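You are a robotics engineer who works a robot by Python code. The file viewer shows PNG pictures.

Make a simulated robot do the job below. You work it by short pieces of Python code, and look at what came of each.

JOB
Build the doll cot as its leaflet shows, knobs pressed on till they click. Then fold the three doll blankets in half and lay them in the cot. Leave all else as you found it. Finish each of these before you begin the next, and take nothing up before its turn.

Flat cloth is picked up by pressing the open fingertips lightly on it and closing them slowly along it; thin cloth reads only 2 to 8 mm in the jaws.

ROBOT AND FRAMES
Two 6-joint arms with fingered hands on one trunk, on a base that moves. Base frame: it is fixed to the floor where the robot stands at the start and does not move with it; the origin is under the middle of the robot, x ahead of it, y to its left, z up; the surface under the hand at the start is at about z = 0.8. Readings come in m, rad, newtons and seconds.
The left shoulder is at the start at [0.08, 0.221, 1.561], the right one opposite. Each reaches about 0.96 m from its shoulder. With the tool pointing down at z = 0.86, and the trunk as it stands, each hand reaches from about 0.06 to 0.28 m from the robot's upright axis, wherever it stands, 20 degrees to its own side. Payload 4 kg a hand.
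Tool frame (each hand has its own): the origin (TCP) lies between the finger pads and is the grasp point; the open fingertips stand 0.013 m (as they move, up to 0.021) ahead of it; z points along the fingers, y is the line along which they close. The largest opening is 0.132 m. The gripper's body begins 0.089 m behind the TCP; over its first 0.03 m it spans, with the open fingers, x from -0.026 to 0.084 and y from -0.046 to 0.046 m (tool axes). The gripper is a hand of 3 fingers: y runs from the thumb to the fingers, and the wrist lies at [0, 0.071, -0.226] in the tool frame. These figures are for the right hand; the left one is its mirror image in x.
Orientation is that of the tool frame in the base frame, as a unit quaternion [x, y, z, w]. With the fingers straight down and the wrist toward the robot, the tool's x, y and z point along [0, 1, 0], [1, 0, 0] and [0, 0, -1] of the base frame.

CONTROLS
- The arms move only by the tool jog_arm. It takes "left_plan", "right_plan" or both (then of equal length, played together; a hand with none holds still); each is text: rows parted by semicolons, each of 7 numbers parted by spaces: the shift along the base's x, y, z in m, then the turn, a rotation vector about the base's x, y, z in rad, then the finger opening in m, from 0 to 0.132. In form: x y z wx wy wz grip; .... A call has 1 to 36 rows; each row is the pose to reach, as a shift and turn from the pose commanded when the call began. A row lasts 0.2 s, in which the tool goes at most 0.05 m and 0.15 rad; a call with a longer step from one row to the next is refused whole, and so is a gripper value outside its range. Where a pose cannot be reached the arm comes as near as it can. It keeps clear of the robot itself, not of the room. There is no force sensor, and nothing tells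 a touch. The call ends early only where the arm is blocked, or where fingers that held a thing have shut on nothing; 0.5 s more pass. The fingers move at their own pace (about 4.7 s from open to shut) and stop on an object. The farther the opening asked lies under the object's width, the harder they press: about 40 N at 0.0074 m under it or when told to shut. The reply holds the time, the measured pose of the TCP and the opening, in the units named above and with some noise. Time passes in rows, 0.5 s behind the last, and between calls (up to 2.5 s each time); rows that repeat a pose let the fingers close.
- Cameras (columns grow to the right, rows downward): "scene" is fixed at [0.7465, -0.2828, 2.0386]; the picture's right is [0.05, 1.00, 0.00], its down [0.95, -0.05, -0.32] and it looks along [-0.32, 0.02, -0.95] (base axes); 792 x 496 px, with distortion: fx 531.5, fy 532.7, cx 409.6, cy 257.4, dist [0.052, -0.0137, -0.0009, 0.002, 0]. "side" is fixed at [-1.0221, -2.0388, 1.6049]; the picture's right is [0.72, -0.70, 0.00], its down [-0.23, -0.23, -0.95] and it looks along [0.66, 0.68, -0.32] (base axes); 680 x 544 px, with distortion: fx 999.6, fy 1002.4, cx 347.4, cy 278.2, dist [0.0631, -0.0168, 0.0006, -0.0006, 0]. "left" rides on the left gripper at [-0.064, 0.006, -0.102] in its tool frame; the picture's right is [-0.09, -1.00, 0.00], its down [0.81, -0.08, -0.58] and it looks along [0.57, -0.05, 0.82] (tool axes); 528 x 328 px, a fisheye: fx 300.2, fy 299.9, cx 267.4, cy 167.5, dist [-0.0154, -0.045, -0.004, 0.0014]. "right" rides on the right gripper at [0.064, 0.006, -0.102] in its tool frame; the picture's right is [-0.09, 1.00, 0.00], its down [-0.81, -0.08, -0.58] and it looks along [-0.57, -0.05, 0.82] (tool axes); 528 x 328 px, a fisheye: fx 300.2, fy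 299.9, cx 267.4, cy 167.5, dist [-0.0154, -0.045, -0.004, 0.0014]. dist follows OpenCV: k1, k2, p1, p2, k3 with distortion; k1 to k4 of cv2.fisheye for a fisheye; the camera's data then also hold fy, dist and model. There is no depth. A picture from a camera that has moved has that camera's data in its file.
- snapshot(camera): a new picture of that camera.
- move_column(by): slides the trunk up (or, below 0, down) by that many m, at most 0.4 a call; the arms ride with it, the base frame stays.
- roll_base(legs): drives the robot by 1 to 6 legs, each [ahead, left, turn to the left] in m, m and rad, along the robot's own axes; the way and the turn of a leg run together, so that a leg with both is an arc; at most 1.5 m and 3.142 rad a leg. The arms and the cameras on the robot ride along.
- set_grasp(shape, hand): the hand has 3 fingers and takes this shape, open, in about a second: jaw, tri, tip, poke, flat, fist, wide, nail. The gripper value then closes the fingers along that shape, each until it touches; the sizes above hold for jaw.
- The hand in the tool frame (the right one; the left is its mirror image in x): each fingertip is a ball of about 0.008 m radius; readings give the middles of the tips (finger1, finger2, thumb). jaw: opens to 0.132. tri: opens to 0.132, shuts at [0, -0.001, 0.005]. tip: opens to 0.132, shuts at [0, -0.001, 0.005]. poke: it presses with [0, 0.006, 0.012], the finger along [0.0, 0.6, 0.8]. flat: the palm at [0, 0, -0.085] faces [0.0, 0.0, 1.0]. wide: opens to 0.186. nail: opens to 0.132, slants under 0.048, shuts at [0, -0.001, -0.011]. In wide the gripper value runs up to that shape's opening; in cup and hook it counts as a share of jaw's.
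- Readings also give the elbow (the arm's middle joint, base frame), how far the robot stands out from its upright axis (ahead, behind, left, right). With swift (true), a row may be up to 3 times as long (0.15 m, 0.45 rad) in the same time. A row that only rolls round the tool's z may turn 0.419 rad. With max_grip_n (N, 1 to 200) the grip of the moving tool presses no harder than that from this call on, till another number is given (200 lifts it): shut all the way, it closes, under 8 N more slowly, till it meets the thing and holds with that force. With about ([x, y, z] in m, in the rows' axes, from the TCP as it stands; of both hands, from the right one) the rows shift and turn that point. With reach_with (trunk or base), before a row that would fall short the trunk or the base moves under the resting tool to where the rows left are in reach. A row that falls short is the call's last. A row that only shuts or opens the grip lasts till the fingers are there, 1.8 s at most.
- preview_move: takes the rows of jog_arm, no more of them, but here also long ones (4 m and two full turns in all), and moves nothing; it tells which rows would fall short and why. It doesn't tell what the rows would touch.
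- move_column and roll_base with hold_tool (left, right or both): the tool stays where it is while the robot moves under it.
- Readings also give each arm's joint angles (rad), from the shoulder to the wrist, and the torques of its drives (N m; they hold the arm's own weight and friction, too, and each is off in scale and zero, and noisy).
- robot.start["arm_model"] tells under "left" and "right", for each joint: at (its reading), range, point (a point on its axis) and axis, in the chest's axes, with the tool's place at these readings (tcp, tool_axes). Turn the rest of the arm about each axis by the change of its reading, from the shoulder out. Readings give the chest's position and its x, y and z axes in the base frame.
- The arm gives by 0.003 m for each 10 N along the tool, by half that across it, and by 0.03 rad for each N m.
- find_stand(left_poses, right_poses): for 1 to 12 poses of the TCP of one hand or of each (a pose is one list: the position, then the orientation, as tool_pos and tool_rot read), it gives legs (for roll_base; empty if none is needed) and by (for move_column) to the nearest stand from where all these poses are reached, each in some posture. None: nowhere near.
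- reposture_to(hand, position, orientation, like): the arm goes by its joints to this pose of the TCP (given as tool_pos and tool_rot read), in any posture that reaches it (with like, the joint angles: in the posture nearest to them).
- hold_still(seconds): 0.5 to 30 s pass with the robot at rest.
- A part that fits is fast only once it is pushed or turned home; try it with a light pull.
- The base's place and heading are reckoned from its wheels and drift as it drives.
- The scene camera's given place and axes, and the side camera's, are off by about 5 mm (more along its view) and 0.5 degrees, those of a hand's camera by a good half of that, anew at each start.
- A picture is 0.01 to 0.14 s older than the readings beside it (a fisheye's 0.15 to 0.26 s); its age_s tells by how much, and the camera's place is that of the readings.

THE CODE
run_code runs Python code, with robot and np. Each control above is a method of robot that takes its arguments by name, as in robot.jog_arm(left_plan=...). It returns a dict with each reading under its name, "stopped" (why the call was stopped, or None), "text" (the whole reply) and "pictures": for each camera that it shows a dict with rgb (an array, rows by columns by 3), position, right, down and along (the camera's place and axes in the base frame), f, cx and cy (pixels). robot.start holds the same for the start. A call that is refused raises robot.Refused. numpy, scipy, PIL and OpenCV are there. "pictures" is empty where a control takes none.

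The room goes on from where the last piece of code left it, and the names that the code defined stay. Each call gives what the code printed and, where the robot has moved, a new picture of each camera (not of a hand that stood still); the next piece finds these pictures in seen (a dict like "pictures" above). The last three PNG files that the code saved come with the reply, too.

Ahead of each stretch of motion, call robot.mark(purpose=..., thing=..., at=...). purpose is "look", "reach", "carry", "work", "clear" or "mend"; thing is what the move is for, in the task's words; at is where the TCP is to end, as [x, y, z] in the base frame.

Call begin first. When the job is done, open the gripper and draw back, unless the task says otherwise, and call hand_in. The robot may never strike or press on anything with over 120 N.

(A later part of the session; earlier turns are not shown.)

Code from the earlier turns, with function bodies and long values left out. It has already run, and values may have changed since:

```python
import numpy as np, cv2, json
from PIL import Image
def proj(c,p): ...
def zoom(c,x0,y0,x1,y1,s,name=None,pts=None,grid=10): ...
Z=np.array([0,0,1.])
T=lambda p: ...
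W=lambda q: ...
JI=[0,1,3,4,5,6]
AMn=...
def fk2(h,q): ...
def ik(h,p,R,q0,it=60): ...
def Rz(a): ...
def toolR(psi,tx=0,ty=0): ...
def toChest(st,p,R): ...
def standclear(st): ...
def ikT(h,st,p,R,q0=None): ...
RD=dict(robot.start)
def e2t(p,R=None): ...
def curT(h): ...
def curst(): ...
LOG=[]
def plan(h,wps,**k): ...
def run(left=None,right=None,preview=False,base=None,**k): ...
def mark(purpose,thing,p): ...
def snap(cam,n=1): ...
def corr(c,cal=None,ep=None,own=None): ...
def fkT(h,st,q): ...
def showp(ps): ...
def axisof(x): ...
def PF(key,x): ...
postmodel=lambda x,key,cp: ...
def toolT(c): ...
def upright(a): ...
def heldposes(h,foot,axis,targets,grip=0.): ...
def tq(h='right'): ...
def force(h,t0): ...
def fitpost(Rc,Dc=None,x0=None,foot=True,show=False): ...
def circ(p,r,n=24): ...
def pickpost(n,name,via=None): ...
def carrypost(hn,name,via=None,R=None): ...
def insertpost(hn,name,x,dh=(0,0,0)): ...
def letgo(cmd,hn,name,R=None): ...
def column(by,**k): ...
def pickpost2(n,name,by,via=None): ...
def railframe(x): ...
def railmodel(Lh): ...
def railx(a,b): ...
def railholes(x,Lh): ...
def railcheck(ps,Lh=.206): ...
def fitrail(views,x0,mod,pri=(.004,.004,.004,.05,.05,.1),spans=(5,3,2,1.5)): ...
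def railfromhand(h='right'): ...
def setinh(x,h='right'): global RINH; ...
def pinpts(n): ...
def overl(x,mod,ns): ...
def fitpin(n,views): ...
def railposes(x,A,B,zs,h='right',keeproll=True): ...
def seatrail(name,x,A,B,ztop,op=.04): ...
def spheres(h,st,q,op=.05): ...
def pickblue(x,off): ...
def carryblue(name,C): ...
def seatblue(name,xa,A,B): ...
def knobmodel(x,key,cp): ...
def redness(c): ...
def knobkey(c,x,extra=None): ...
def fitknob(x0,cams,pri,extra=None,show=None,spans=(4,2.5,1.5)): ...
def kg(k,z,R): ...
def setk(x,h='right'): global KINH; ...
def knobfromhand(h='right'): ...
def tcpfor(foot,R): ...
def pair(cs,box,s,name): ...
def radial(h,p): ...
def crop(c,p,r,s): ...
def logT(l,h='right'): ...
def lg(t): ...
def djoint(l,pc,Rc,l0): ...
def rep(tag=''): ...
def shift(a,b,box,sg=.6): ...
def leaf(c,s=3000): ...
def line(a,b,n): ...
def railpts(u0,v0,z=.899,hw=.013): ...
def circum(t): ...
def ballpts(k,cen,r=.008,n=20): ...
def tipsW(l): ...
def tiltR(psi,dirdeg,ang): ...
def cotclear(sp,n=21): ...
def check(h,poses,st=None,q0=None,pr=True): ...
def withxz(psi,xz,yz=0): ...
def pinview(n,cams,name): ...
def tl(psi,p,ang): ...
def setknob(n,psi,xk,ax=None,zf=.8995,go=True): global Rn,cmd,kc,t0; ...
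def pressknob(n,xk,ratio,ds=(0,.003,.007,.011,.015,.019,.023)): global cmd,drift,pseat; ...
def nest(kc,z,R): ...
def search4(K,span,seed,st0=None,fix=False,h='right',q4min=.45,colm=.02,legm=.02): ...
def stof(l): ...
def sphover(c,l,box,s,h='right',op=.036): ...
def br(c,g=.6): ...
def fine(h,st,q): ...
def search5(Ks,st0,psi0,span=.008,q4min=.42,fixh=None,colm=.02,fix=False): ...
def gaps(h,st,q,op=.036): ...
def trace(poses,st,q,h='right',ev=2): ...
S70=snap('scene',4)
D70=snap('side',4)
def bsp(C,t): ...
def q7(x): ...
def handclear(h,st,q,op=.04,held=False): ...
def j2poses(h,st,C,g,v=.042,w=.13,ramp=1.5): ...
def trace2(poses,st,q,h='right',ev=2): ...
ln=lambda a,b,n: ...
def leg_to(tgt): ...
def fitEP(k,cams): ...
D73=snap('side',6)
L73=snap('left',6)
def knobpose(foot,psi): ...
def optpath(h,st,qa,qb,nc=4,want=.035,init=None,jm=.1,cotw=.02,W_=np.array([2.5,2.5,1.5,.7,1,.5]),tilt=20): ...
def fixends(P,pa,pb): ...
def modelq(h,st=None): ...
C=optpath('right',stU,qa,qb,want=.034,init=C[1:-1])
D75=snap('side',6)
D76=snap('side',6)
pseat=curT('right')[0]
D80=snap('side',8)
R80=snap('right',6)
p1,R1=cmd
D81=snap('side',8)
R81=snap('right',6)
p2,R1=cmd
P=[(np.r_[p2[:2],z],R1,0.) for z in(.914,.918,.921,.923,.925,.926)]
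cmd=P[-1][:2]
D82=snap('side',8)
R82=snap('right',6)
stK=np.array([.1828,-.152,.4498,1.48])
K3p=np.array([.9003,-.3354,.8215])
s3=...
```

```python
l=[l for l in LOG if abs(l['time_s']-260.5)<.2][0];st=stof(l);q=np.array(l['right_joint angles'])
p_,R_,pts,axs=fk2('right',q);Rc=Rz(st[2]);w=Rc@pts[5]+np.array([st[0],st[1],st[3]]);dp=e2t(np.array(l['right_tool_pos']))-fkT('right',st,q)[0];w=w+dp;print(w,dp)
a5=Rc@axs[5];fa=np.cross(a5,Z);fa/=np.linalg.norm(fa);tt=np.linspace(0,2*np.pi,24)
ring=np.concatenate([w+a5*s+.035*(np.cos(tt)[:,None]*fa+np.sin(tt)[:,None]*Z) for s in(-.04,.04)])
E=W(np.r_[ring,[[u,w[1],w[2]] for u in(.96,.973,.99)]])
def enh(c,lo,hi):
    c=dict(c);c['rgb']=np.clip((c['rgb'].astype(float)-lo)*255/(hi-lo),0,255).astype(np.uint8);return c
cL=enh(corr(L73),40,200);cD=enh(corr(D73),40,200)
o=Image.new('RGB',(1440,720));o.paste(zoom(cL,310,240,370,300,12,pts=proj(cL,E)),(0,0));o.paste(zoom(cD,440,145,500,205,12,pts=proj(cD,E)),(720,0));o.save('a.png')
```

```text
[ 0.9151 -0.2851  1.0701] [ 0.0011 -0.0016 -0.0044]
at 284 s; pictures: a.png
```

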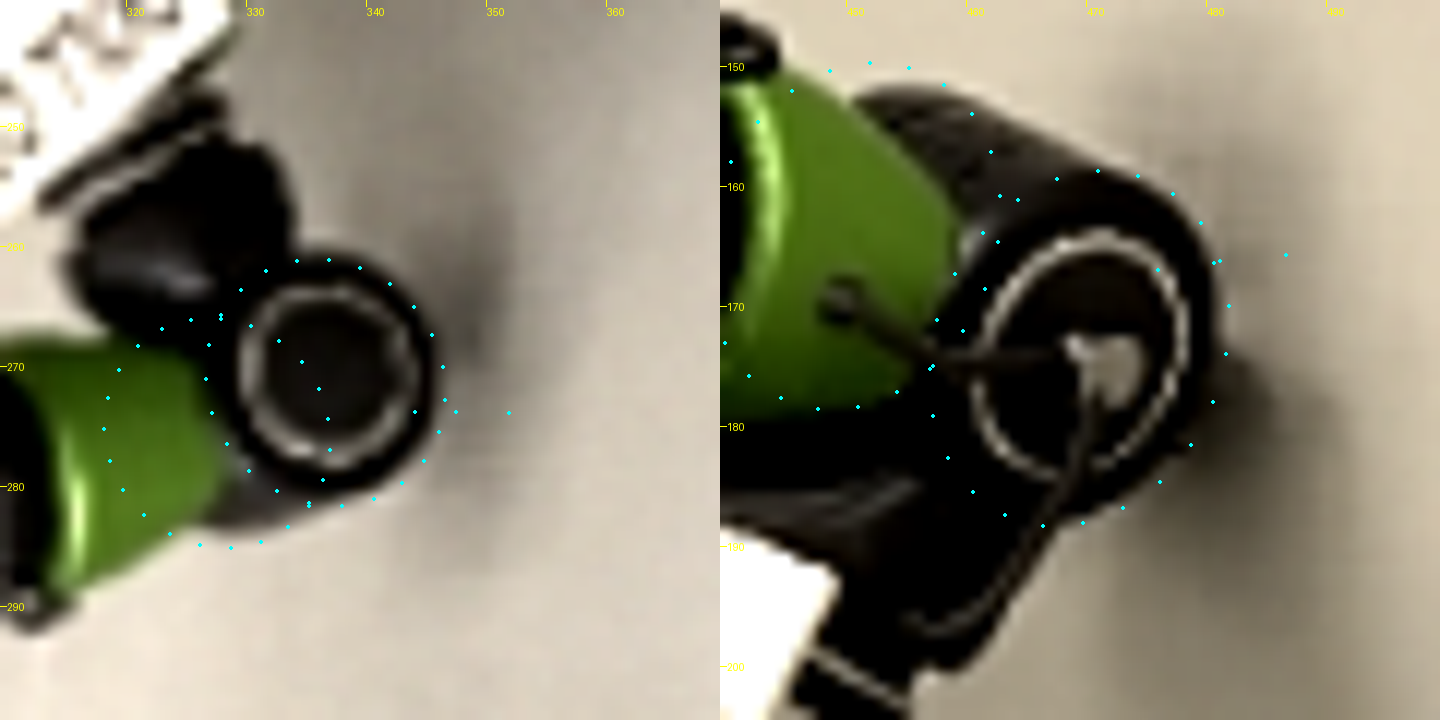

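```python
p2,R1=cmd
mark('clear','knob',[p2[0],p2[1],.96])
P=[(np.r_[p2[:2],z],R1,0.) for z in(.923,.9205,.9205)]+[(np.r_[p2[:2],.922],R1,.038)]+[(np.r_[p2[:2],z],R1,.042) for z in(.932,.950,.962)]
run(right=P,base={'right':cmd})
D83=snap('side',8);R83=snap('right',6);print('white end',shift(D76,D83,(266,254,284,263)),shift(D80,D83,(266,254,284,263)));pair([D75,D83],(255,222,295,290),12,'a.png')
CH3=1.480;RG3=withxz(6,0,11.0);G3=np.array([.8995,-.3354,.8213])
stU=curst();stS=np.r_[stK[:3],stU[3]];qa=modelq('right');pU=G3+[0,0,.016+stU[3]-CH3];qb,e=ik('right',*toChest(stU,pU,RG3),s3[0][1])
C3=optpath('right',stU,qa,qb,want=.034,init=C[1:-1][::-1]);P=j2poses('right',stU,C3,.042,ramp=2.5);qe=trace2(P,stU,qa)
for dz in(0,.016):
    stG=np.r_[stK[:3],CH3];q,e=ik('right',*toChest(stG,G3+[0,0,dz],RG3),qb);print('   ',dz,q[JI].round(2),'e %.4f'%e,'arm %.3f wall %.3f hand %.3f cot %.3f'%gaps('right',stG,q))
run(right=P,preview=True)
```

```text
t 285.8 stand [ 0.1804 -0.152   0.4498  1.5791]
  left [0.5234 0.5208 1.3392] psi -172.4 xz 20.2 yz -0.0 op 0.1319 q [ 0.607  0.827  1.471  0.799 -1.922  2.782]
  right [ 0.4792 -0.1681  0.962 ] psi -89.0 xz 0.3 yz 7.5 op 0.041 q [-0.241 -0.572  2.114  0.466 -1.199  2.143]
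white end [0.55 0.06] [-0.04  0.24]
0 [ 0.485 -0.163  0.963] psi -88.9 xz 0.6 yz 7.0 [-0.22 -0.55  2.1   0.48 -1.21  2.13] e0.000 m0.46 leaf 0.190 wall 0.404 cot 0.011
2 [ 0.533 -0.118  0.978] psi -87.8 xz 2.9 yz 2.5 [-0.2  -0.42  2.05  0.53 -1.24  2.09] e0.000 m0.51 leaf 0.156 wall 0.360 cot 0.040
4 [ 0.591 -0.064  1.004] psi -85.0 xz 6.5 yz -3.2 [-0.18 -0.26  1.99  0.61 -1.26  2.02] e0.000 m0.58 leaf 0.116 wall 0.308 cot 0.102
6 [ 0.649 -0.014  1.036] psi -81.0 xz 10.9 yz -8.5 [-0.16 -0.11  1.91  0.69 -1.27  1.94] e0.000 m0.66 leaf 0.080 wall 0.257 cot 0.169
8 [0.711 0.03  1.072] psi -76.1 xz 15.5 yz -12.3 [-0.13  0.06  1.8   0.77 -1.29  1.84] e0.000 m0.71 leaf 0.049 wall 0.202 cot 0.233
10 [0.787 0.049 1.096] psi -70.9 xz 18.9 yz -12.4 [-0.06  0.25  1.6   0.84 -1.36  1.7 ] e0.000 m0.65 leaf 0.035 wall 0.131 cot 0.250
12 [0.855 0.012 1.073] psi -67.0 xz 19.7 yz -6.3 [ 0.03  0.39  1.37  0.81 -1.43  1.5 ] e0.000 m0.58 leaf 0.052 wall 0.067 cot 0.270
14 [ 0.891 -0.048  1.028] psi -62.9 xz 19.0 yz 1.3 [ 0.12  0.45  1.18  0.72 -1.46  1.29] e0.000 m0.55 leaf 0.049 wall 0.036 cot 0.283
16 [ 0.906 -0.114  0.979] psi -56.5 xz 16.9 yz 8.8 [ 0.2   0.47  1.03  0.61 -1.47  1.06] e0.000 m0.53 leaf 0.035 wall 0.028 cot 0.288
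18 [ 0.907 -0.183  0.935] psi -44.9 xz 12.6 yz 15.5 [ 0.28  0.5   0.87  0.46 -1.5   0.78] e0.000 m0.51 leaf 0.034 wall 0.028 cot 0.289
20 [ 0.903 -0.239  0.911] psi -29.7 xz 7.4 yz 18.5 [ 0.35  0.54  0.75  0.3  -1.54  0.5 ] e0.000 m0.46 leaf 0.032 wall 0.031 cot 0.299
22 [ 0.899 -0.283  0.908] psi -14.2 xz 3.1 yz 17.4 [ 0.41  0.59  0.65  0.15 -1.61  0.24] e0.000 m0.40 leaf 0.036 wall 0.031 cot 0.318
24 [ 0.899 -0.321  0.924] psi 0.5 xz 0.5 yz 13.3 [ 0.46  0.67  0.56 -0.   -1.7  -0.02] e0.000 m0.31 leaf 0.043 wall 0.017 cot 0.348
26 [ 0.899 -0.335  0.936] psi 6.0 xz -0.0 yz 11.0 [ 0.48  0.7   0.53 -0.07 -1.74 -0.13] e0.000 m0.27 leaf 0.046 wall 0.007 cot 0.363
    0 [ 0.48  0.76  0.36 -0.06 -1.63 -0.12] e 0.0000 arm 0.024 wall 0.012 hand 0.025 cot 0.302
    0.016 [ 0.48  0.68  0.57 -0.07 -1.76 -0.13] e 0.0000 arm 0.023 wall 0.012 hand 0.025 cot 0.279
every row is in reach
at 286 s; pictures: scene, right, side, a.png
```

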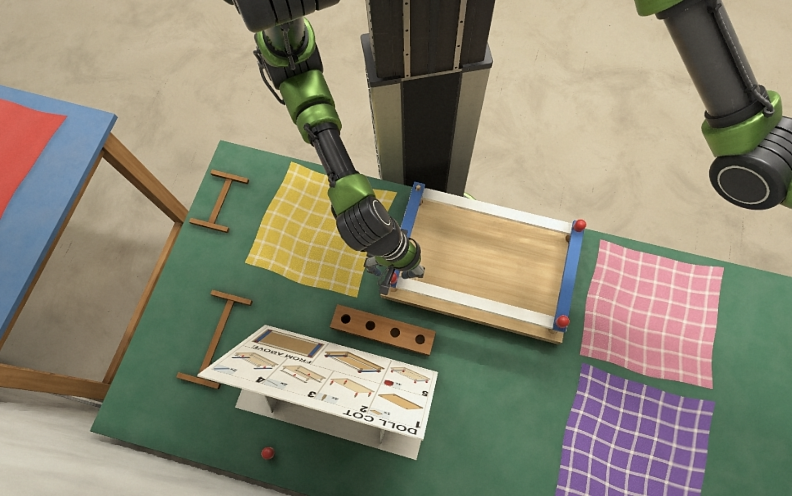

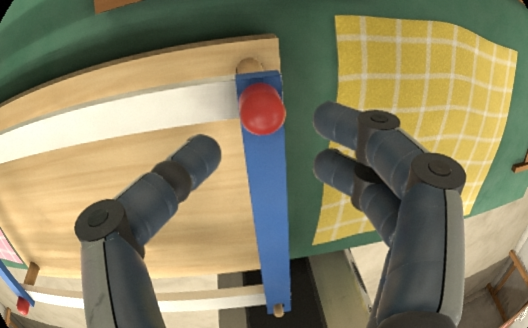

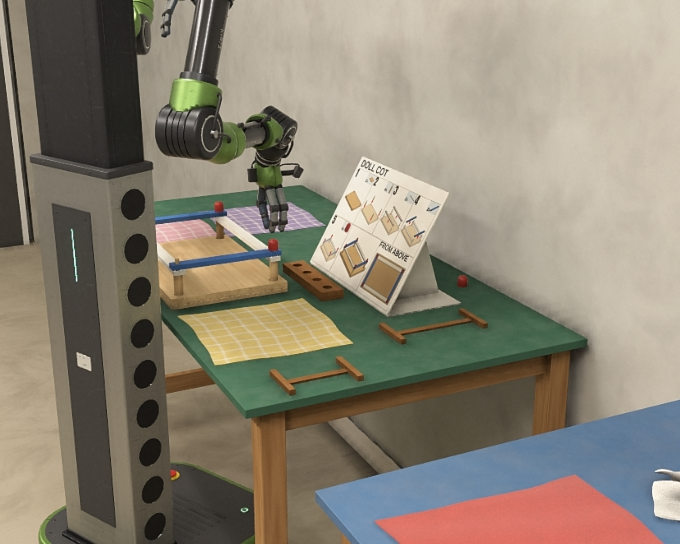

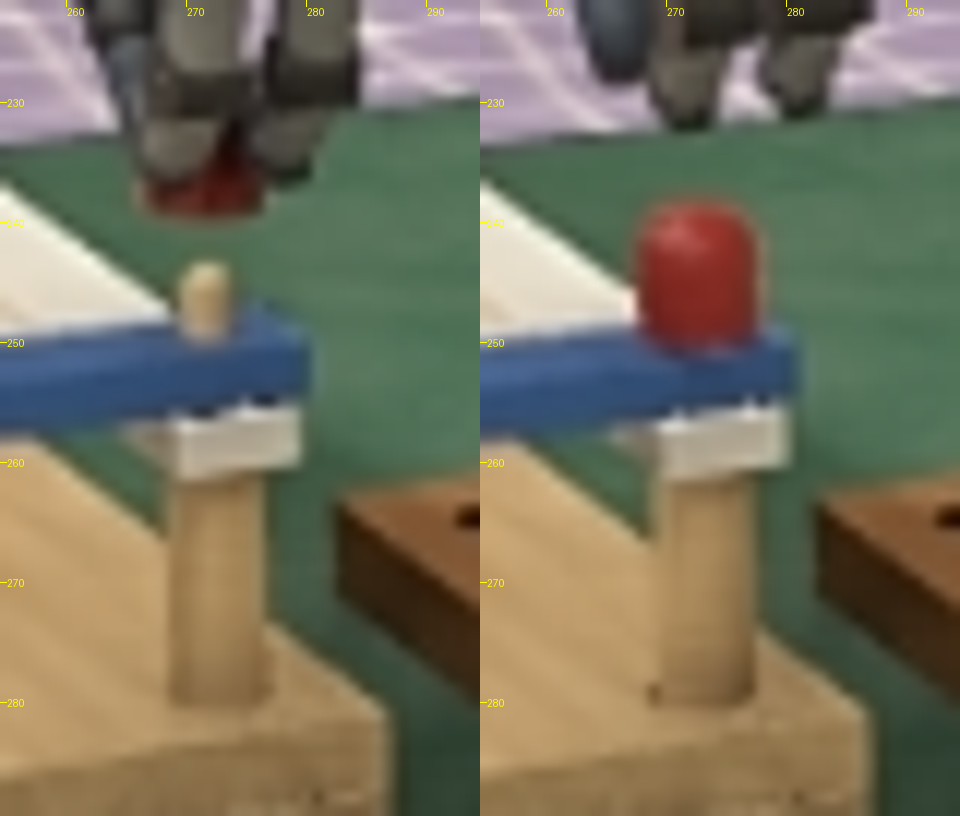

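```python
zs=np.array([p[2] for p,R,g in P]);zz=zs.copy();zz[15:]=np.maximum(zs[15:],np.interp(np.arange(15,len(P)),[15,20,len(P)-1],[.90,.924,zs[-1]]))
P=[(np.r_[p[:2],z],R,g) for (p,R,g),z in zip(P,zz)]
q=qa;worst=[9,9]
for p,R,g in P:
    q,e=ik('right',*toChest(stU,p,R),q);l,w,c=handclear('right',stU,q);worst=[min(worst[0],l.min()),min(worst[1],w.min())]
print(worst)
if worst[0]>.02:
    mark('reach','knob',G3);run(right=P)
    R84=snap('right',6);x3=fitknob(np.r_[W([.9005,-.3354,.797]),0,0],[R84],np.array([.01,.01,.0001,.002,.002]),show='a.png');print(T(x3[:3]).round(4))
    L84=snap('left',6);zoom(corr(L84),250,200,380,300,9,'b.png')
```

```text
[np.float64(0.03148445978445625), np.float64(0.0071542150672507035)]
t 292.5 stand [ 0.1829 -0.152   0.4498  1.5792]
  left [0.5238 0.52   1.3395] psi -172.4 xz 20.2 yz -0.0 op 0.1319 q [ 0.609  0.824  1.48   0.803 -1.927  2.784]
  right [ 0.8994 -0.3351  0.937 ] psi 6.1 xz -0.1 yz 10.7 op 0.041 q [ 0.476  0.658  0.63  -0.065 -1.792 -0.129]
fit [ 0.7526 -0.5974  0.797  -0.     -0.047 ] sd [0.0001 0.0001 0.0001 0.002  0.0122] med res 0.32 63
[ 0.9008 -0.3345  0.797 ]
at 293 s; pictures: scene, right, side, a.png, b.png
```

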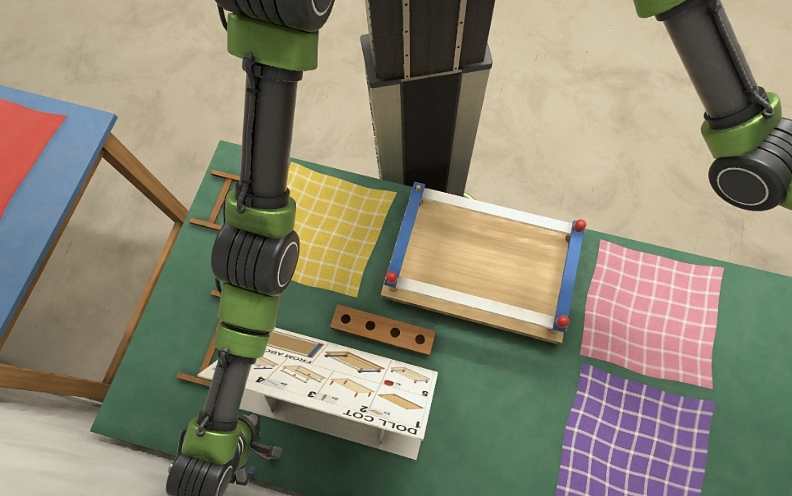

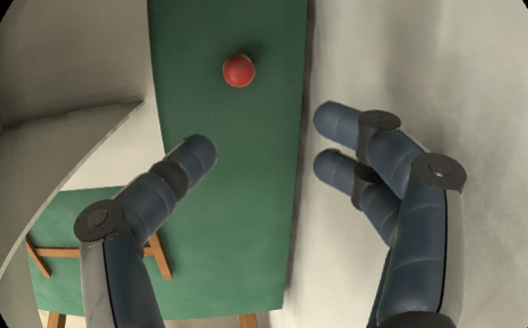

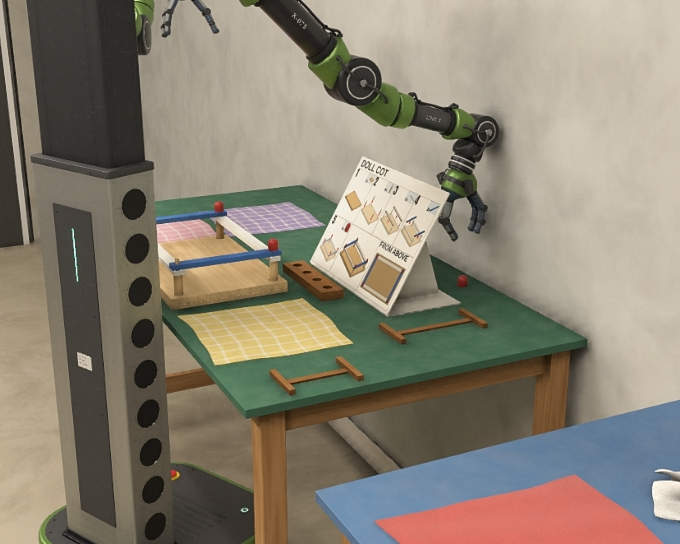

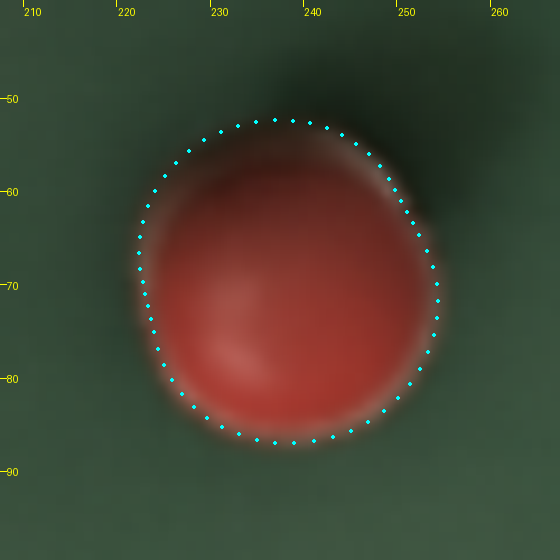

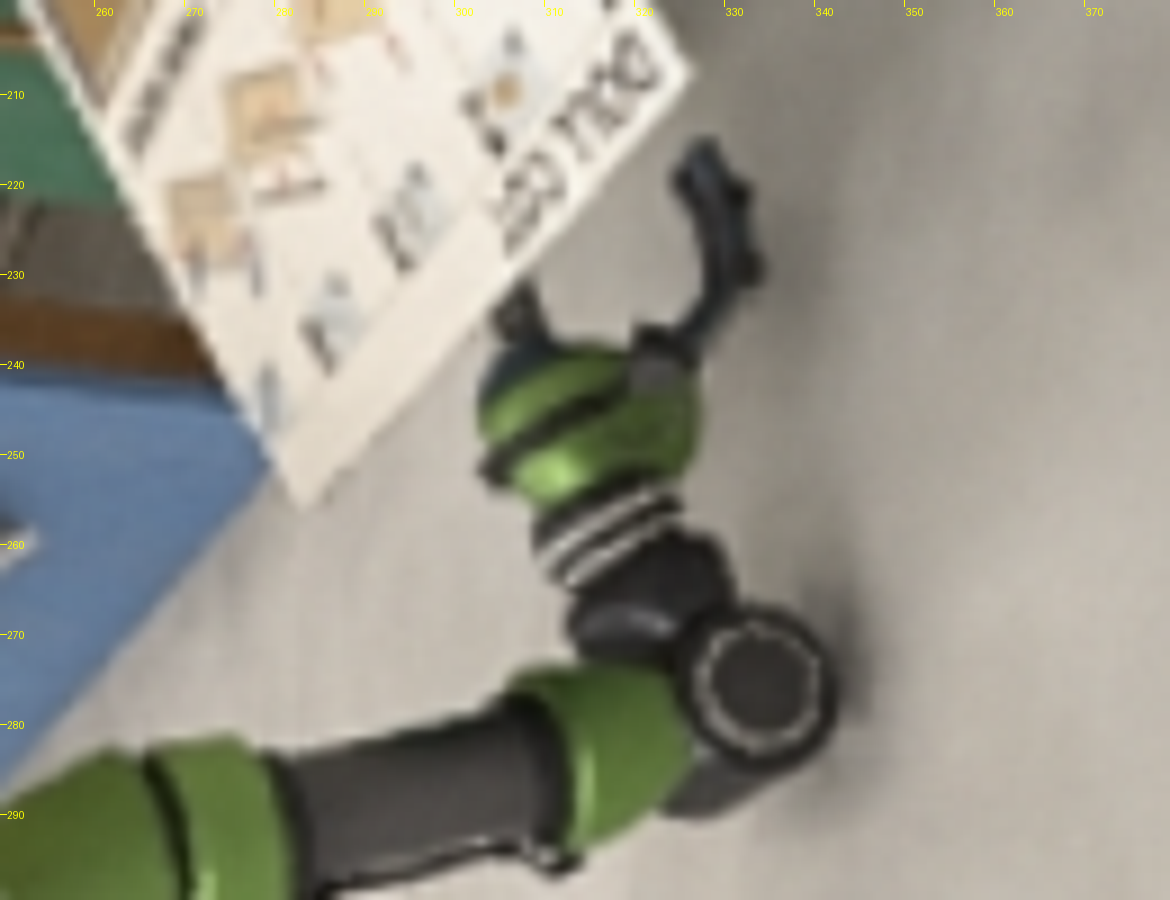

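```python
print(tq())
column(-(curT('right')[0][2]-G3[2]-.016));print(tq())
R85=snap('right',6);S85=snap('scene',4);D85=snap('side',6)
print('leaflet',shift(S70,S85,(400,410,435,445)),shift(D70,D85,(420,200,440,215)))
x3=fitknob(np.r_[W([.9005,-.3354,.797]),0,0],[R85],np.array([.01,.01,.0001,.0005,.0005]),show='a.png');print(T(x3[:3]).round(4))
```

```text
[-0.95 19.63  5.4  -0.16 -0.45 -0.04]
t 294.4 stand [ 0.1824 -0.1524  0.4498  1.4782]
  left [0.5234 0.52   1.2407] psi -172.3 xz 20.2 yz -0.2 op 0.1319 q [ 0.609  0.827  1.48   0.803 -1.929  2.787]
  right [ 0.8988 -0.3356  0.8372] psi 6.1 xz 0.0 yz 10.8 op 0.041 q [ 0.476  0.653  0.642 -0.065 -1.798 -0.131]
[-1.09 19.99  5.38 -0.12 -0.42 -0.06]
leaflet [ 0. -0.] [-0.09  0.08]
fit [ 0.7522 -0.5981  0.7971 -0.     -0.    ] sd [0.0001 0.0001 0.0002 0.0005 0.0005] med res 0.38 63
[ 0.9006 -0.3354  0.7971]
at 294 s; pictures: scene, right, left, side, a.png
```

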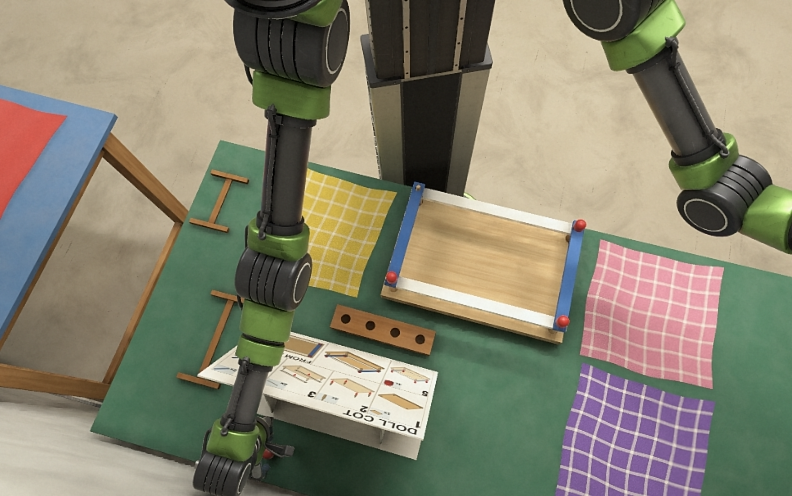

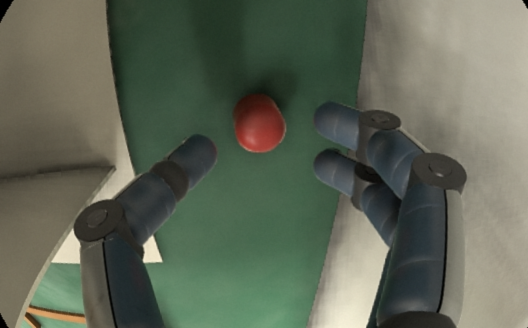

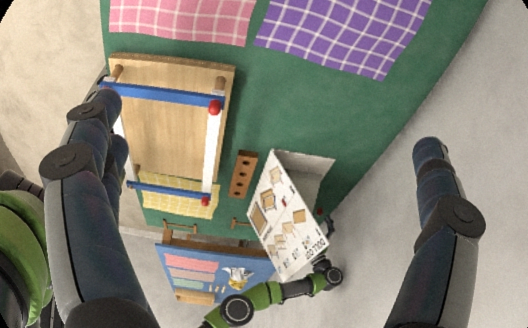

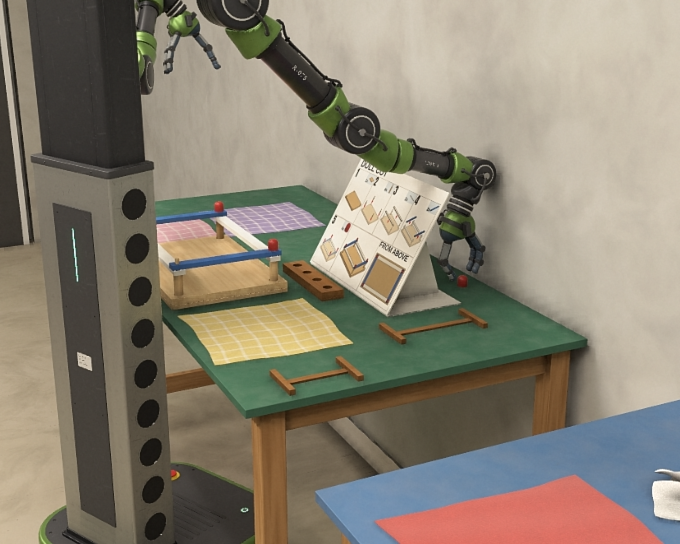

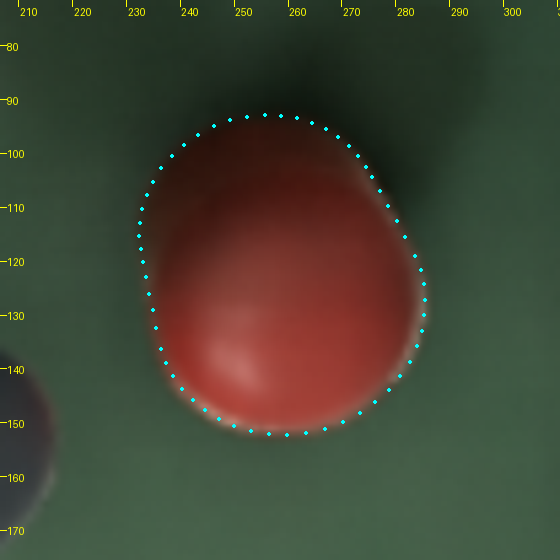

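```python
G3=np.array([.8983,-.3350,.8215]);RG3=withxz(6,0,10.6)
P=plan('right',[(G3,RG3,.042)],v=.006)
run(right=P+[(G3,RG3,0.),(G3,RG3,0.)],max_grip_n=15);print(RD['right_fingertips'])
R86=snap('right',6);xk=fitknob(x3,[R86],np.array([.003,.003,.0003,.02,.02]),show='a.png');print(T(xk[:3]).round(4),T(axisof(xk)));setk(xk)
```

```text
t 297.5 stand [ 0.1827 -0.1522  0.4498  1.4782]
  left [0.5237 0.52   1.24  ] psi -172.4 xz 20.2 yz -0.0 op 0.1319 q [ 0.609  0.827  1.48   0.803 -1.929  2.786]
  right [ 0.899  -0.3347  0.8212] psi 6.1 xz 0.0 yz 10.8 op 0.0153 q [ 0.475  0.703  0.497 -0.063 -1.703 -0.122]
[[0.0115, 0.0177, 0.0059], [-0.0121, 0.018, 0.0045], [0.0002, -0.0138, 0.0038]]
fit [ 0.7558 -0.5993  0.7971 -0.0015 -0.0061] sd [0.0001 0.0002 0.0003 0.0157 0.0167] med res 0.23 24
[ 0.9044 -0.3354  0.7971] [ 0.0005 -0.0063  1.    ]
knob in hand [-0.0013  0.0007  0.0247] [-0.0061  0.1867 -0.9824]
at 298 s; pictures: scene, right, side, a.png
```

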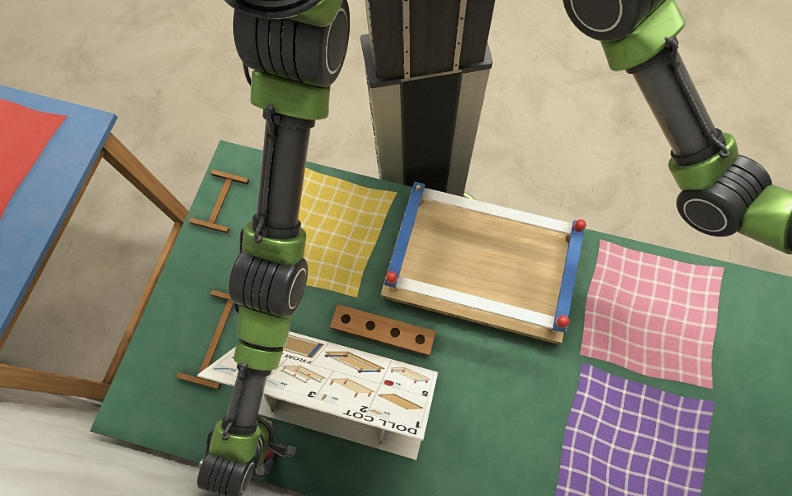

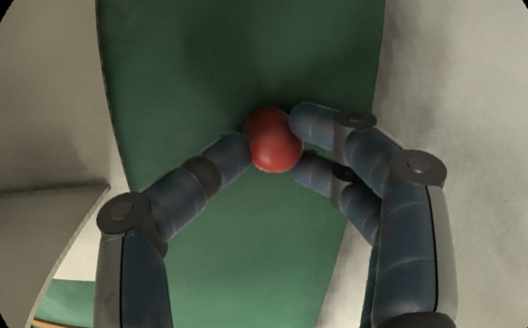

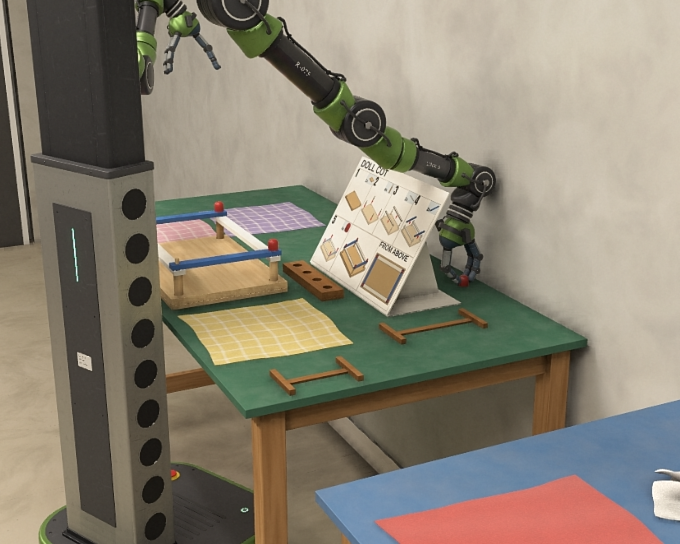

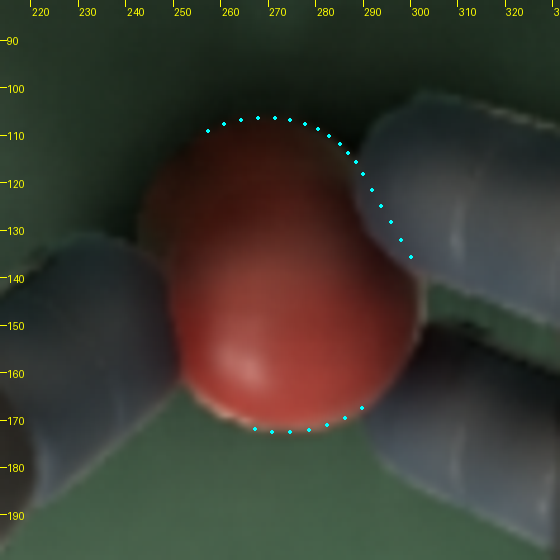

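```python
xk=fitknob(xk+np.r_[W([-.001,0,0]),0,0],[R86],np.array([.003,.003,.0003,.01,.01]),spans=(3,2,1.5));print(T(xk[:3]).round(4),T(axisof(xk)));setk(xk)
def keyposes(gl,gr):
    o={}
    for h,g,v in(('left',gl,.14),('right',gr,-.10)):
        o[h]=[np.r_[g,.812],np.r_[g,1.075],np.array([.31,v,1.075]),np.array([.31,v,.97]),np.array([.41,v,.845])]
    return o
def evalstand(st,K,psi=0,pr=False):
    m=9;cc=9;aa=9;qs={}
    for h in K:
        qs[h]=[];q=None
        for p in K[h]:
            sc,q_,e=ikT(h,st,p,toolR(psi,0),[0,.3,0,1.3,0,-1.5,0] if q is None else q);q=q_;m=min(m,sc);qs[h].append(q);cc=min(cc,cotclear(spheres(h,st,q)))
            if pr: print(h,p,q[JI].round(2),round(sc,2))
    for a,b in zip(qs['left'],qs['right']):
        A=spheres('left',st,a);B=spheres('right',st,b);aa=min(aa,(np.linalg.norm(A[:,None,:3]-B[None,:,:3],axis=2)-A[:,None,3]-B[None,:,3]).min())
    return round(m,2),round(cc,3),round(aa,3)
KY=keyposes((.371,-.27),(.362,-.51));KP=keyposes((.366,.55),(.366,.31));KU=keyposes((.683,.55),(.678,.31))
for u in(-.05,.0,.05,.1):
    for ch in(1.45,1.5,1.54,1.578):
        st=np.array([u,-.185,0,ch]);st2=np.array([u,.225,0,ch])
        print(u,ch,'yellow',evalstand(st,KY),'H1',[round(ikT('right',st,[.248,-.168,.923],toolR(ps,-10))[0],2) for ps in(-90,90)],'pink',evalstand(st2,KP),'purple',evalstand(st2,KU))
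```

```text
fit [ 0.7557 -0.5993  0.7972  0.029  -0.0121] sd [0.0001 0.0002 0.0003 0.0113 0.0128] med res 0.42 46
[ 0.9043 -0.3354  0.7972] [ 0.0313 -0.0025  0.9995]
knob in hand [-0.0013  0.0006  0.0246] [-0.0056  0.2171 -0.9761]
-0.05 1.45 yellow (np.float64(-57.12), np.float64(-0.007), np.float64(0.016)) H1 [np.float64(0.46), np.float64(-19.63)] pink (np.float64(-57.4), np.float64(-0.007), np.float64(0.01)) purple (np.float64(-115.25), np.float64(-0.005), np.float64(0.102))
-0.05 1.5 yellow (np.float64(-60.62), np.float64(-0.009), np.float64(0.063)) H1 [np.float64(0.58), np.float64(-14.86)] pink (np.float64(-61.14), np.float64(-0.009), np.float64(0.061)) purple (np.float64(-119.49), np.float64(-0.003), np.float64(0.107))
-0.05 1.54 yellow (np.float64(-125.65), np.float64(-0.003), np.float64(0.071)) H1 [np.float64(0.7), np.float64(-11.37)] pink (np.float64(-41.49), np.float64(-0.003), np.float64(0.058)) purple (np.float64(-138.7), np.float64(0.065), np.float64(-0.046))
-0.05 1.578 yellow (np.float64(-35.82), np.float64(-0.003), np.float64(0.064)) H1 [np.float64(0.76), np.float64(0.06)] pink (np.float64(-35.38), np.float64(-0.003), np.float64(0.065)) purple (np.float64(-141.93), np.float64(0.077), np.float64(-0.044))
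0.0 1.45 yellow (np.float64(-80.09), np.float64(-0.005), np.float64(-0.006)) H1 [np.float64(0.38), np.float64(-21.54)] pink (np.float64(-79.93), np.float64(-0.005), np.float64(-0.01)) purple (np.float64(-70.53), np.float64(-0.006), np.float64(-0.008))
0.0 1.5 yellow (np.float64(-60.95), np.float64(-0.01), np.float64(0.037)) H1 [np.float64(0.51), np.float64(-16.29)] pink (np.float64(-61.68), np.float64(-0.01), np.float64(0.03)) purple (np.float64(-120.11), np.float64(-0.003), np.float64(0.113))
0.0 1.54 yellow (np.float64(-42.65), np.float64(-0.006), np.float64(0.059)) H1 [np.float64(0.6), np.float64(-12.59)] pink (np.float64(-41.99), np.float64(-0.006), np.float64(0.059)) purple (np.float64(-140.29), np.float64(0.069), np.float64(-0.045))
0.0 1.578 yellow (np.float64(-130.64), np.float64(-0.003), np.float64(0.071)) H1 [np.float64(0.64), np.float64(0.02)] pink (np.float64(-35.75), np.float64(-0.003), np.float64(0.065)) purple (np.float64(-126.73), np.float64(-0.003), np.float64(0.102))
0.05 1.45 yellow (np.float64(-80.65), np.float64(0.002), np.float64(-0.004)) H1 [np.float64(0.31), np.float64(-23.39)] pink (np.float64(-79.68), np.float64(0.049), np.float64(-0.003)) purple (np.float64(-79.21), np.float64(-0.006), np.float64(-0.015))
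0.05 1.5 yellow (np.float64(-54.35), np.float64(-0.01), np.float64(0.011)) H1 [np.float64(0.41), np.float64(-17.63)] pink (np.float64(-58.12), np.float64(-0.01), np.float64(0.005)) purple (np.float64(-121.65), np.float64(-0.003), np.float64(0.106))
0.05 1.54 yellow (np.float64(-42.19), np.float64(-0.007), np.float64(0.057)) H1 [np.float64(0.44), np.float64(-13.68)] pink (np.float64(-42.63), np.float64(-0.007), np.float64(0.056)) purple (np.float64(-69.12), np.float64(-0.007), np.float64(-0.023))
0.05 1.578 yellow (np.float64(-35.18), np.float64(-0.003), np.float64(0.067)) H1 [np.float64(0.48), np.float64(-10.28)] pink (np.float64(-35.73), np.float64(-0.003), np.float64(0.068)) purple (np.float64(-74.73), np.float64(-0.003), np.float64(0.07))
0.1 1.45 yellow (np.float64(-81.28), np.float64(0.005), np.float64(-0.002)) H1 [np.float64(0.19), np.float64(-24.95)] pink (np.float64(-80.21), np.float64(-0.004), np.float64(-0.004)) purple (np.float64(-57.63), np.float64(-0.006), np.float64(-0.007))
0.1 1.5 yellow (np.float64(-82.87), np.float64(-0.009), np.float64(0.002)) H1 [np.float64(0.21), np.float64(-18.71)] pink (np.float64(-82.54), np.float64(-0.009), np.float64(-0.002)) purple (np.float64(-79.45), np.float64(-0.009), np.float64(0.033))
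0.1 1.54 yellow (np.float64(-41.65), np.float64(-0.007), np.float64(0.052)) H1 [np.float64(0.24), np.float64(-14.56)] pink (np.float64(-42.63), np.float64(-0.006), np.float64(0.052)) purple (np.float64(-83.82), np.float64(-0.003), np.float64(-0.021))
0.1 1.578 yellow (np.float64(-33.56), np.float64(-0.003), np.float64(0.07)) H1 [np.float64(0.26), np.float64(-11.02)] pink (np.float64(-34.27), np.float64(-0.003), np.float64(0.07)) purple (np.float64(-76.41), np.float64(-0.034), np.float64(-0.056))
at 298 s; pictures: none, as the robot has not moved
```

```python
evalstand(np.array([0,-.185,0,1.54]),KY,pr=True)
for h in('left','right'):
  for p in KY[h]:
    print(h,p,[ (a,round(ikT(h,np.array([0,-.185,0,1.54]),p,withxz(0,0,a))[0],2)) for a in(0,10,20,30,45)],[ (a,round(ikT(h,np.array([0,-.185,0,1.54]),p,withxz(180,0,-a))[0],2)) for a in(0,10,20,30)])
```

```text
left [ 0.371 -0.27   0.812] [-0.7   0.4   0.76  0.43 -1.72  0.64] 0.29
left [ 0.371 -0.27   1.075] [-0.67  0.33  1.71  0.73 -2.01  1.16] -24.65
left [0.31  0.14  1.075] [ 0.05  0.03  2.38 -0.91 -2.01 -0.95] -42.65
left [0.31 0.14 0.97] [ 0.3  -0.15  2.   -0.32 -2.01 -0.49] -25.24
left [0.41  0.14  0.845] [ 0.25  0.14  1.24 -0.18 -2.01 -0.27] -11.43
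right [ 0.362 -0.51   0.812] [ 0.29  0.04  1.25 -0.2  -1.96 -0.3 ] 0.04
right [ 0.362 -0.51   1.075] [ 0.1   0.13  2.25 -0.75 -2.01 -0.82] -41.52
right [ 0.31  -0.1    1.075] [-0.75  0.21  1.88  0.8  -2.01  1.3 ] -24.03
right [ 0.31 -0.1   0.97] [-0.78  0.13  1.62  0.6  -2.01  1.03] -15.79
right [ 0.41  -0.1    0.845] [-0.64  0.44  0.79  0.41 -1.81  0.62] 0.2
left [ 0.371 -0.27   0.812] [(0, np.float64(0.29)), (10, np.float64(0.36)), (20, np.float64(0.47)), (30, np.float64(0.6)), (45, np.float64(0.8))] [(0, np.float64(0.86)), (10, np.float64(0.84)), (20, np.float64(0.75)), (30, np.float64(0.67))]
left [ 0.371 -0.27   1.075] [(0, np.float64(-24.65)), (10, np.float64(-22.54)), (20, np.float64(-19.49)), (30, np.float64(-15.71)), (45, np.float64(0.02))] [(0, np.float64(0.4)), (10, np.float64(0.5)), (20, np.float64(0.53)), (30, np.float64(0.56))]
left [0.31  0.14  1.075] [(0, np.float64(-42.61)), (10, np.float64(-34.6)), (20, np.float64(-25.06)), (30, np.float64(-16.53)), (45, np.float64(0.07))] [(0, np.float64(0.09)), (10, np.float64(0.07)), (20, np.float64(0.09)), (30, np.float64(0.15))]
left [0.31 0.14 0.97] [(0, np.float64(-25.24)), (10, np.float64(-18.87)), (20, np.float64(-12.4)), (30, np.float64(0.14)), (45, np.float64(0.37))] [(0, np.float64(0.37)), (10, np.float64(0.37)), (20, np.float64(0.4)), (30, np.float64(0.45))]
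left [0.41  0.14  0.845] [(0, np.float64(-11.43)), (10, np.float64(0.08)), (20, np.float64(0.23)), (30, np.float64(0.42)), (45, np.float64(0.75))] [(0, np.float64(0.4)), (10, np.float64(0.5)), (20, np.float64(0.39)), (30, np.float64(0.43))]
right [ 0.362 -0.51   0.812] [(0, np.float64(0.04)), (10, np.float64(0.18)), (20, np.float64(0.34)), (30, np.float64(0.54)), (45, np.float64(0.78))] [(0, np.float64(0.59)), (10, np.float64(0.47)), (20, np.float64(0.47)), (30, np.float64(0.61))]
right [ 0.362 -0.51   1.075] [(0, np.float64(-41.5)), (10, np.float64(-34.86)), (20, np.float64(-26.29)), (30, np.float64(-18.15)), (45, np.float64(0.11))] [(0, np.float64(0.19)), (10, np.float64(0.16)), (20, np.float64(0.16)), (30, np.float64(0.2))]
right [ 0.31  -0.1    1.075] [(0, np.float64(-24.03)), (10, np.float64(-22.02)), (20, np.float64(-19.11)), (30, np.float64(-15.56)), (45, np.float64(0.0))] [(0, np.float64(0.32)), (10, np.float64(0.4)), (20, np.float64(0.46)), (30, np.float64(0.49))]
right [ 0.31 -0.1   0.97] [(0, np.float64(-15.79)), (10, np.float64(-12.86)), (20, np.float64(0.01)), (30, np.float64(0.13)), (45, np.float64(0.31))] [(0, np.float64(0.58)), (10, np.float64(0.62)), (20, np.float64(0.58)), (30, np.float64(0.49))]
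right [ 0.41  -0.1    0.845] [(0, np.float64(0.2)), (10, np.float64(0.26)), (20, np.float64(0.36)), (30, np.float64(0.49)), (45, np.float64(0.71))] [(0, np.float64(0.88)), (10, np.float64(0.84)), (20, np.float64(0.85)), (30, np.float64(0.78))]
at 298 s; pictures: none, as the robot has not moved
```

```python
def margin(h,st,p,a,q0=None):
    q,e=ik(h,*toChest(st,np.array(p,float),toolR(0,-a)),[0,.3,0,1.3,0,-1.5,0] if q0 is None else q0,it=40);rg=AMn[h]['rg'];m=np.minimum(q-rg[:,0],rg[:,1]-q)[JI];m[2]=min(m[2],q[3]-.36)
    return (m.min() if e<5e-4 else -1),q
def needtilt(h,st,p,mm=.08):
    for a in range(0,71,5):
        if margin(h,st,p,a)[0]>mm: return a
    return 99
def keyposes(gl,gr):
    return {h:[np.r_[g,.812],np.r_[g,1.065],np.array([.30,v,1.065]),np.array([.285,v,.97]),np.array([.415,v,.847])] for h,g,v in(('left',gl,.122),('right',gr,-.082))}
KY=keyposes((.370,-.287),(.363,-.492));KP=keyposes((.366,.535),(.366,.33));KU=keyposes((.683,.535),(.678,.33))
for u in(-.10,-.06,-.02,.02):
    for v in(-.185,):
        for ch in(1.46,1.50,1.54,1.578):
            st=np.array([u,v,0,ch]);print(u,v,ch,{h:[needtilt(h,st,p) for p in KY[h]] for h in KY},[round(margin(h,st,KY[h][0],0)[0],2) for h in KY])
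```

```text
-0.1 -0.185 1.46 {'left': [0, 60, 99, 45, 25], 'right': [20, 60, 65, 45, 5]} [np.float64(0.18), -1]
-0.1 -0.185 1.5 {'left': [10, 55, 50, 40, 20], 'right': [15, 55, 55, 35, 10]} [-1, -1]
-0.1 -0.185 1.54 {'left': [15, 45, 45, 35, 0], 'right': [0, 45, 50, 30, 20]} [-1, np.float64(0.14)]
-0.1 -0.185 1.578 {'left': [30, 40, 40, 30, 5], 'right': [0, 40, 40, 20, 30]} [-1, np.float64(0.12)]
-0.06 -0.185 1.46 {'left': [0, 65, 99, 40, 25], 'right': [20, 65, 65, 45, 10]} [np.float64(0.09), -1]
-0.06 -0.185 1.5 {'left': [0, 55, 65, 35, 20], 'right': [15, 50, 60, 40, 0]} [np.float64(0.24), -1]
-0.06 -0.185 1.54 {'left': [10, 50, 45, 30, 10], 'right': [5, 45, 50, 30, 10]} [-1, np.float64(0.07)]
-0.06 -0.185 1.578 {'left': [20, 40, 40, 25, 0], 'right': [0, 40, 40, 20, 20]} [-1, np.float64(0.23)]
-0.02 -0.185 1.46 {'left': [5, 65, 99, 40, 30], 'right': [20, 99, 70, 50, 15]} [np.float64(0.05), -1]
-0.02 -0.185 1.5 {'left': [0, 55, 70, 35, 20], 'right': [15, 50, 60, 35, 0]} [np.float64(0.19), -1]
-0.02 -0.185 1.54 {'left': [0, 50, 45, 30, 15], 'right': [5, 45, 50, 25, 0]} [np.float64(0.17), np.float64(0.04)]
-0.02 -0.185 1.578 {'left': [10, 40, 40, 25, 0], 'right': [0, 40, 40, 20, 10]} [-1, np.float64(0.18)]
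0.02 -0.185 1.46 {'left': [10, 70, 99, 50, 25], 'right': [20, 99, 99, 50, 20]} [np.float64(0.04), -1]
0.02 -0.185 1.5 {'left': [0, 60, 99, 30, 20], 'right': [15, 65, 65, 35, 5]} [np.float64(0.16), -1]
0.02 -0.185 1.54 {'left': [0, 50, 55, 25, 15], 'right': [5, 45, 55, 25, 0]} [np.float64(0.3), np.float64(0.03)]
0.02 -0.185 1.578 {'left': [5, 40, 35, 20, 5], 'right': [0, 40, 40, 15, 0]} [np.float64(-0.0), np.float64(0.16)]
at 298 s; pictures: none, as the robot has not moved
```

```python
for u in(.02,.04):
    for v in(-.2,-.22):
        st=np.array([u,v,0,1.578]);print(u,v,{h:[needtilt(h,st,p) for p in KY[h]] for h in KY},[margin(h,st,KY[h][0],0)[1][JI].round(2) for h in KY],'H1',[(ps,round(ikT('right',st,[.248,-.168,.923],toolR(ps,-10))[0],2)) for ps in(-90,-80,90)])
for u in(.02,.1,.16,.2):
    for v in(.225,.3,.4):
        for ch in(1.578,1.48):
            st=np.array([u,v,0,ch]);print(u,v,ch,'pink',[round(margin(h,st,KP[h][0],0)[0],2) for h in KP],'purple',[round(margin(h,st,KU[h][0],0)[0],2) for h in KU],[needtilt(h,st,KU[h][0],0) for h in KU],np.round(standclear(st),2))
```

```text
0.02 -0.2 {'left': [0, 40, 35, 20, 5], 'right': [0, 40, 40, 15, 5]} [array([-0.73,  0.46,  0.52,  0.45, -1.54,  0.59]), array([ 0.21,  0.02,  1.16, -0.14, -1.86, -0.21])] H1 [(-90, np.float64(0.54)), (-80, np.float64(0.74)), (90, np.float64(0.0))]
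0.02 -0.22 {'left': [0, 40, 35, 20, 5], 'right': [0, 40, 40, 10, 10]} [array([-0.7 ,  0.38,  0.65,  0.43, -1.6 ,  0.59]), array([ 0.16,  0.01,  1.17, -0.1 , -1.87, -0.15])] H1 [(-90, np.float64(0.5)), (-80, np.float64(0.7)), (90, np.float64(-10.27))]
0.04 -0.2 {'left': [0, 40, 35, 20, 5], 'right': [0, 40, 40, 10, 0]} [array([-0.76,  0.38,  0.66,  0.46, -1.58,  0.64]), array([ 0.23, -0.04,  1.22, -0.15, -1.86, -0.22])] H1 [(-90, np.float64(0.48)), (-80, np.float64(0.68)), (90, np.float64(-10.38))]
0.04 -0.22 {'left': [0, 40, 35, 20, 5], 'right': [0, 35, 40, 10, 5]} [array([-0.73,  0.31,  0.76,  0.44, -1.63,  0.63]), array([ 0.17, -0.05,  1.23, -0.11, -1.87, -0.16])] H1 [(-90, np.float64(0.43)), (-80, np.float64(0.64)), (90, np.float64(-10.65))]
0.02 0.225 1.578 pink [np.float64(0.15), np.float64(0.07)] purple [-1, -1] [99, 99] [0.24 0.2 ]
0.02 0.225 1.48 pink [-1, np.float64(0.09)] purple [-1, -1] [25, 99] [0.24 0.2 ]
0.02 0.3 1.578 pink [np.float64(0.13), np.float64(0.32)] purple [-1, -1] [99, 99] [0.24 0.12]
0.02 0.3 1.48 pink [-1, -1] purple [-1, -1] [25, 40] [0.24 0.12]
0.02 0.4 1.578 pink [np.float64(0.15), np.float64(0.2)] purple [-1, -1] [99, 99] [0.24 0.02]
0.02 0.4 1.48 pink [-1, -1] purple [-1, -1] [25, 25] [0.24 0.02]
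0.1 0.225 1.578 pink [np.float64(0.16), np.float64(0.42)] purple [-1, -1] [25, 99] [0.16 0.2 ]
0.1 0.225 1.48 pink [-1, np.float64(0.11)] purple [-1, -1] [5, 25] [0.16 0.2 ]
0.1 0.3 1.578 pink [np.float64(0.13), np.float64(0.31)] purple [-1, -1] [25, 99] [0.16 0.12]
0.1 0.3 1.48 pink [-1, np.float64(0.03)] purple [-1, -1] [5, 15] [0.16 0.12]
0.1 0.4 1.578 pink [np.float64(0.16), np.float64(0.21)] purple [-1, -1] [30, 30] [0.16 0.02]
0.1 0.4 1.48 pink [-1, -1] purple [-1, -1] [5, 10] [0.16 0.02]
0.16 0.225 1.578 pink [np.float64(0.2), np.float64(0.44)] purple [-1, -1] [15, 99] [0.1 0.2]
0.16 0.225 1.48 pink [-1, np.float64(0.17)] purple [np.float64(0.01), -1] [0, 10] [0.1 0.2]
0.16 0.3 1.578 pink [np.float64(0.16), np.float64(0.35)] purple [-1, -1] [10, 25] [0.1  0.12]
0.16 0.3 1.48 pink [-1, np.float64(0.09)] purple [-1, -1] [5, 5] [0.1  0.12]
0.16 0.4 1.578 pink [np.float64(0.2), np.float64(0.26)] purple [-1, -1] [15, 15] [0.1  0.02]
0.16 0.4 1.48 pink [-1, -1] purple [np.float64(0.01), np.float64(0.06)] [0, 0] [0.1  0.02]
0.2 0.225 1.578 pink [np.float64(0.25), np.float64(0.48)] purple [-1, -1] [5, 30] [0.05 0.2 ]
0.2 0.225 1.48 pink [-1, np.float64(0.22)] purple [-1, -1] [10, 5] [0.05 0.2 ]
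0.2 0.3 1.578 pink [np.float64(0.2), np.float64(0.4)] purple [np.float64(-0.15), -1] [5, 15] [0.05 0.12]
0.2 0.3 1.48 pink [-1, np.float64(0.15)] purple [-1, np.float64(0.11)] [10, 0] [0.05 0.12]
0.2 0.4 1.578 pink [np.float64(0.25), np.float64(0.31)] purple [-1, -1] [5, 5] [0.05 0.02]
0.2 0.4 1.48 pink [-1, np.float64(0.07)] purple [-1, -1] [10, 5] [0.05 0.02]
at 298 s; pictures: none, as the robot has not moved
```

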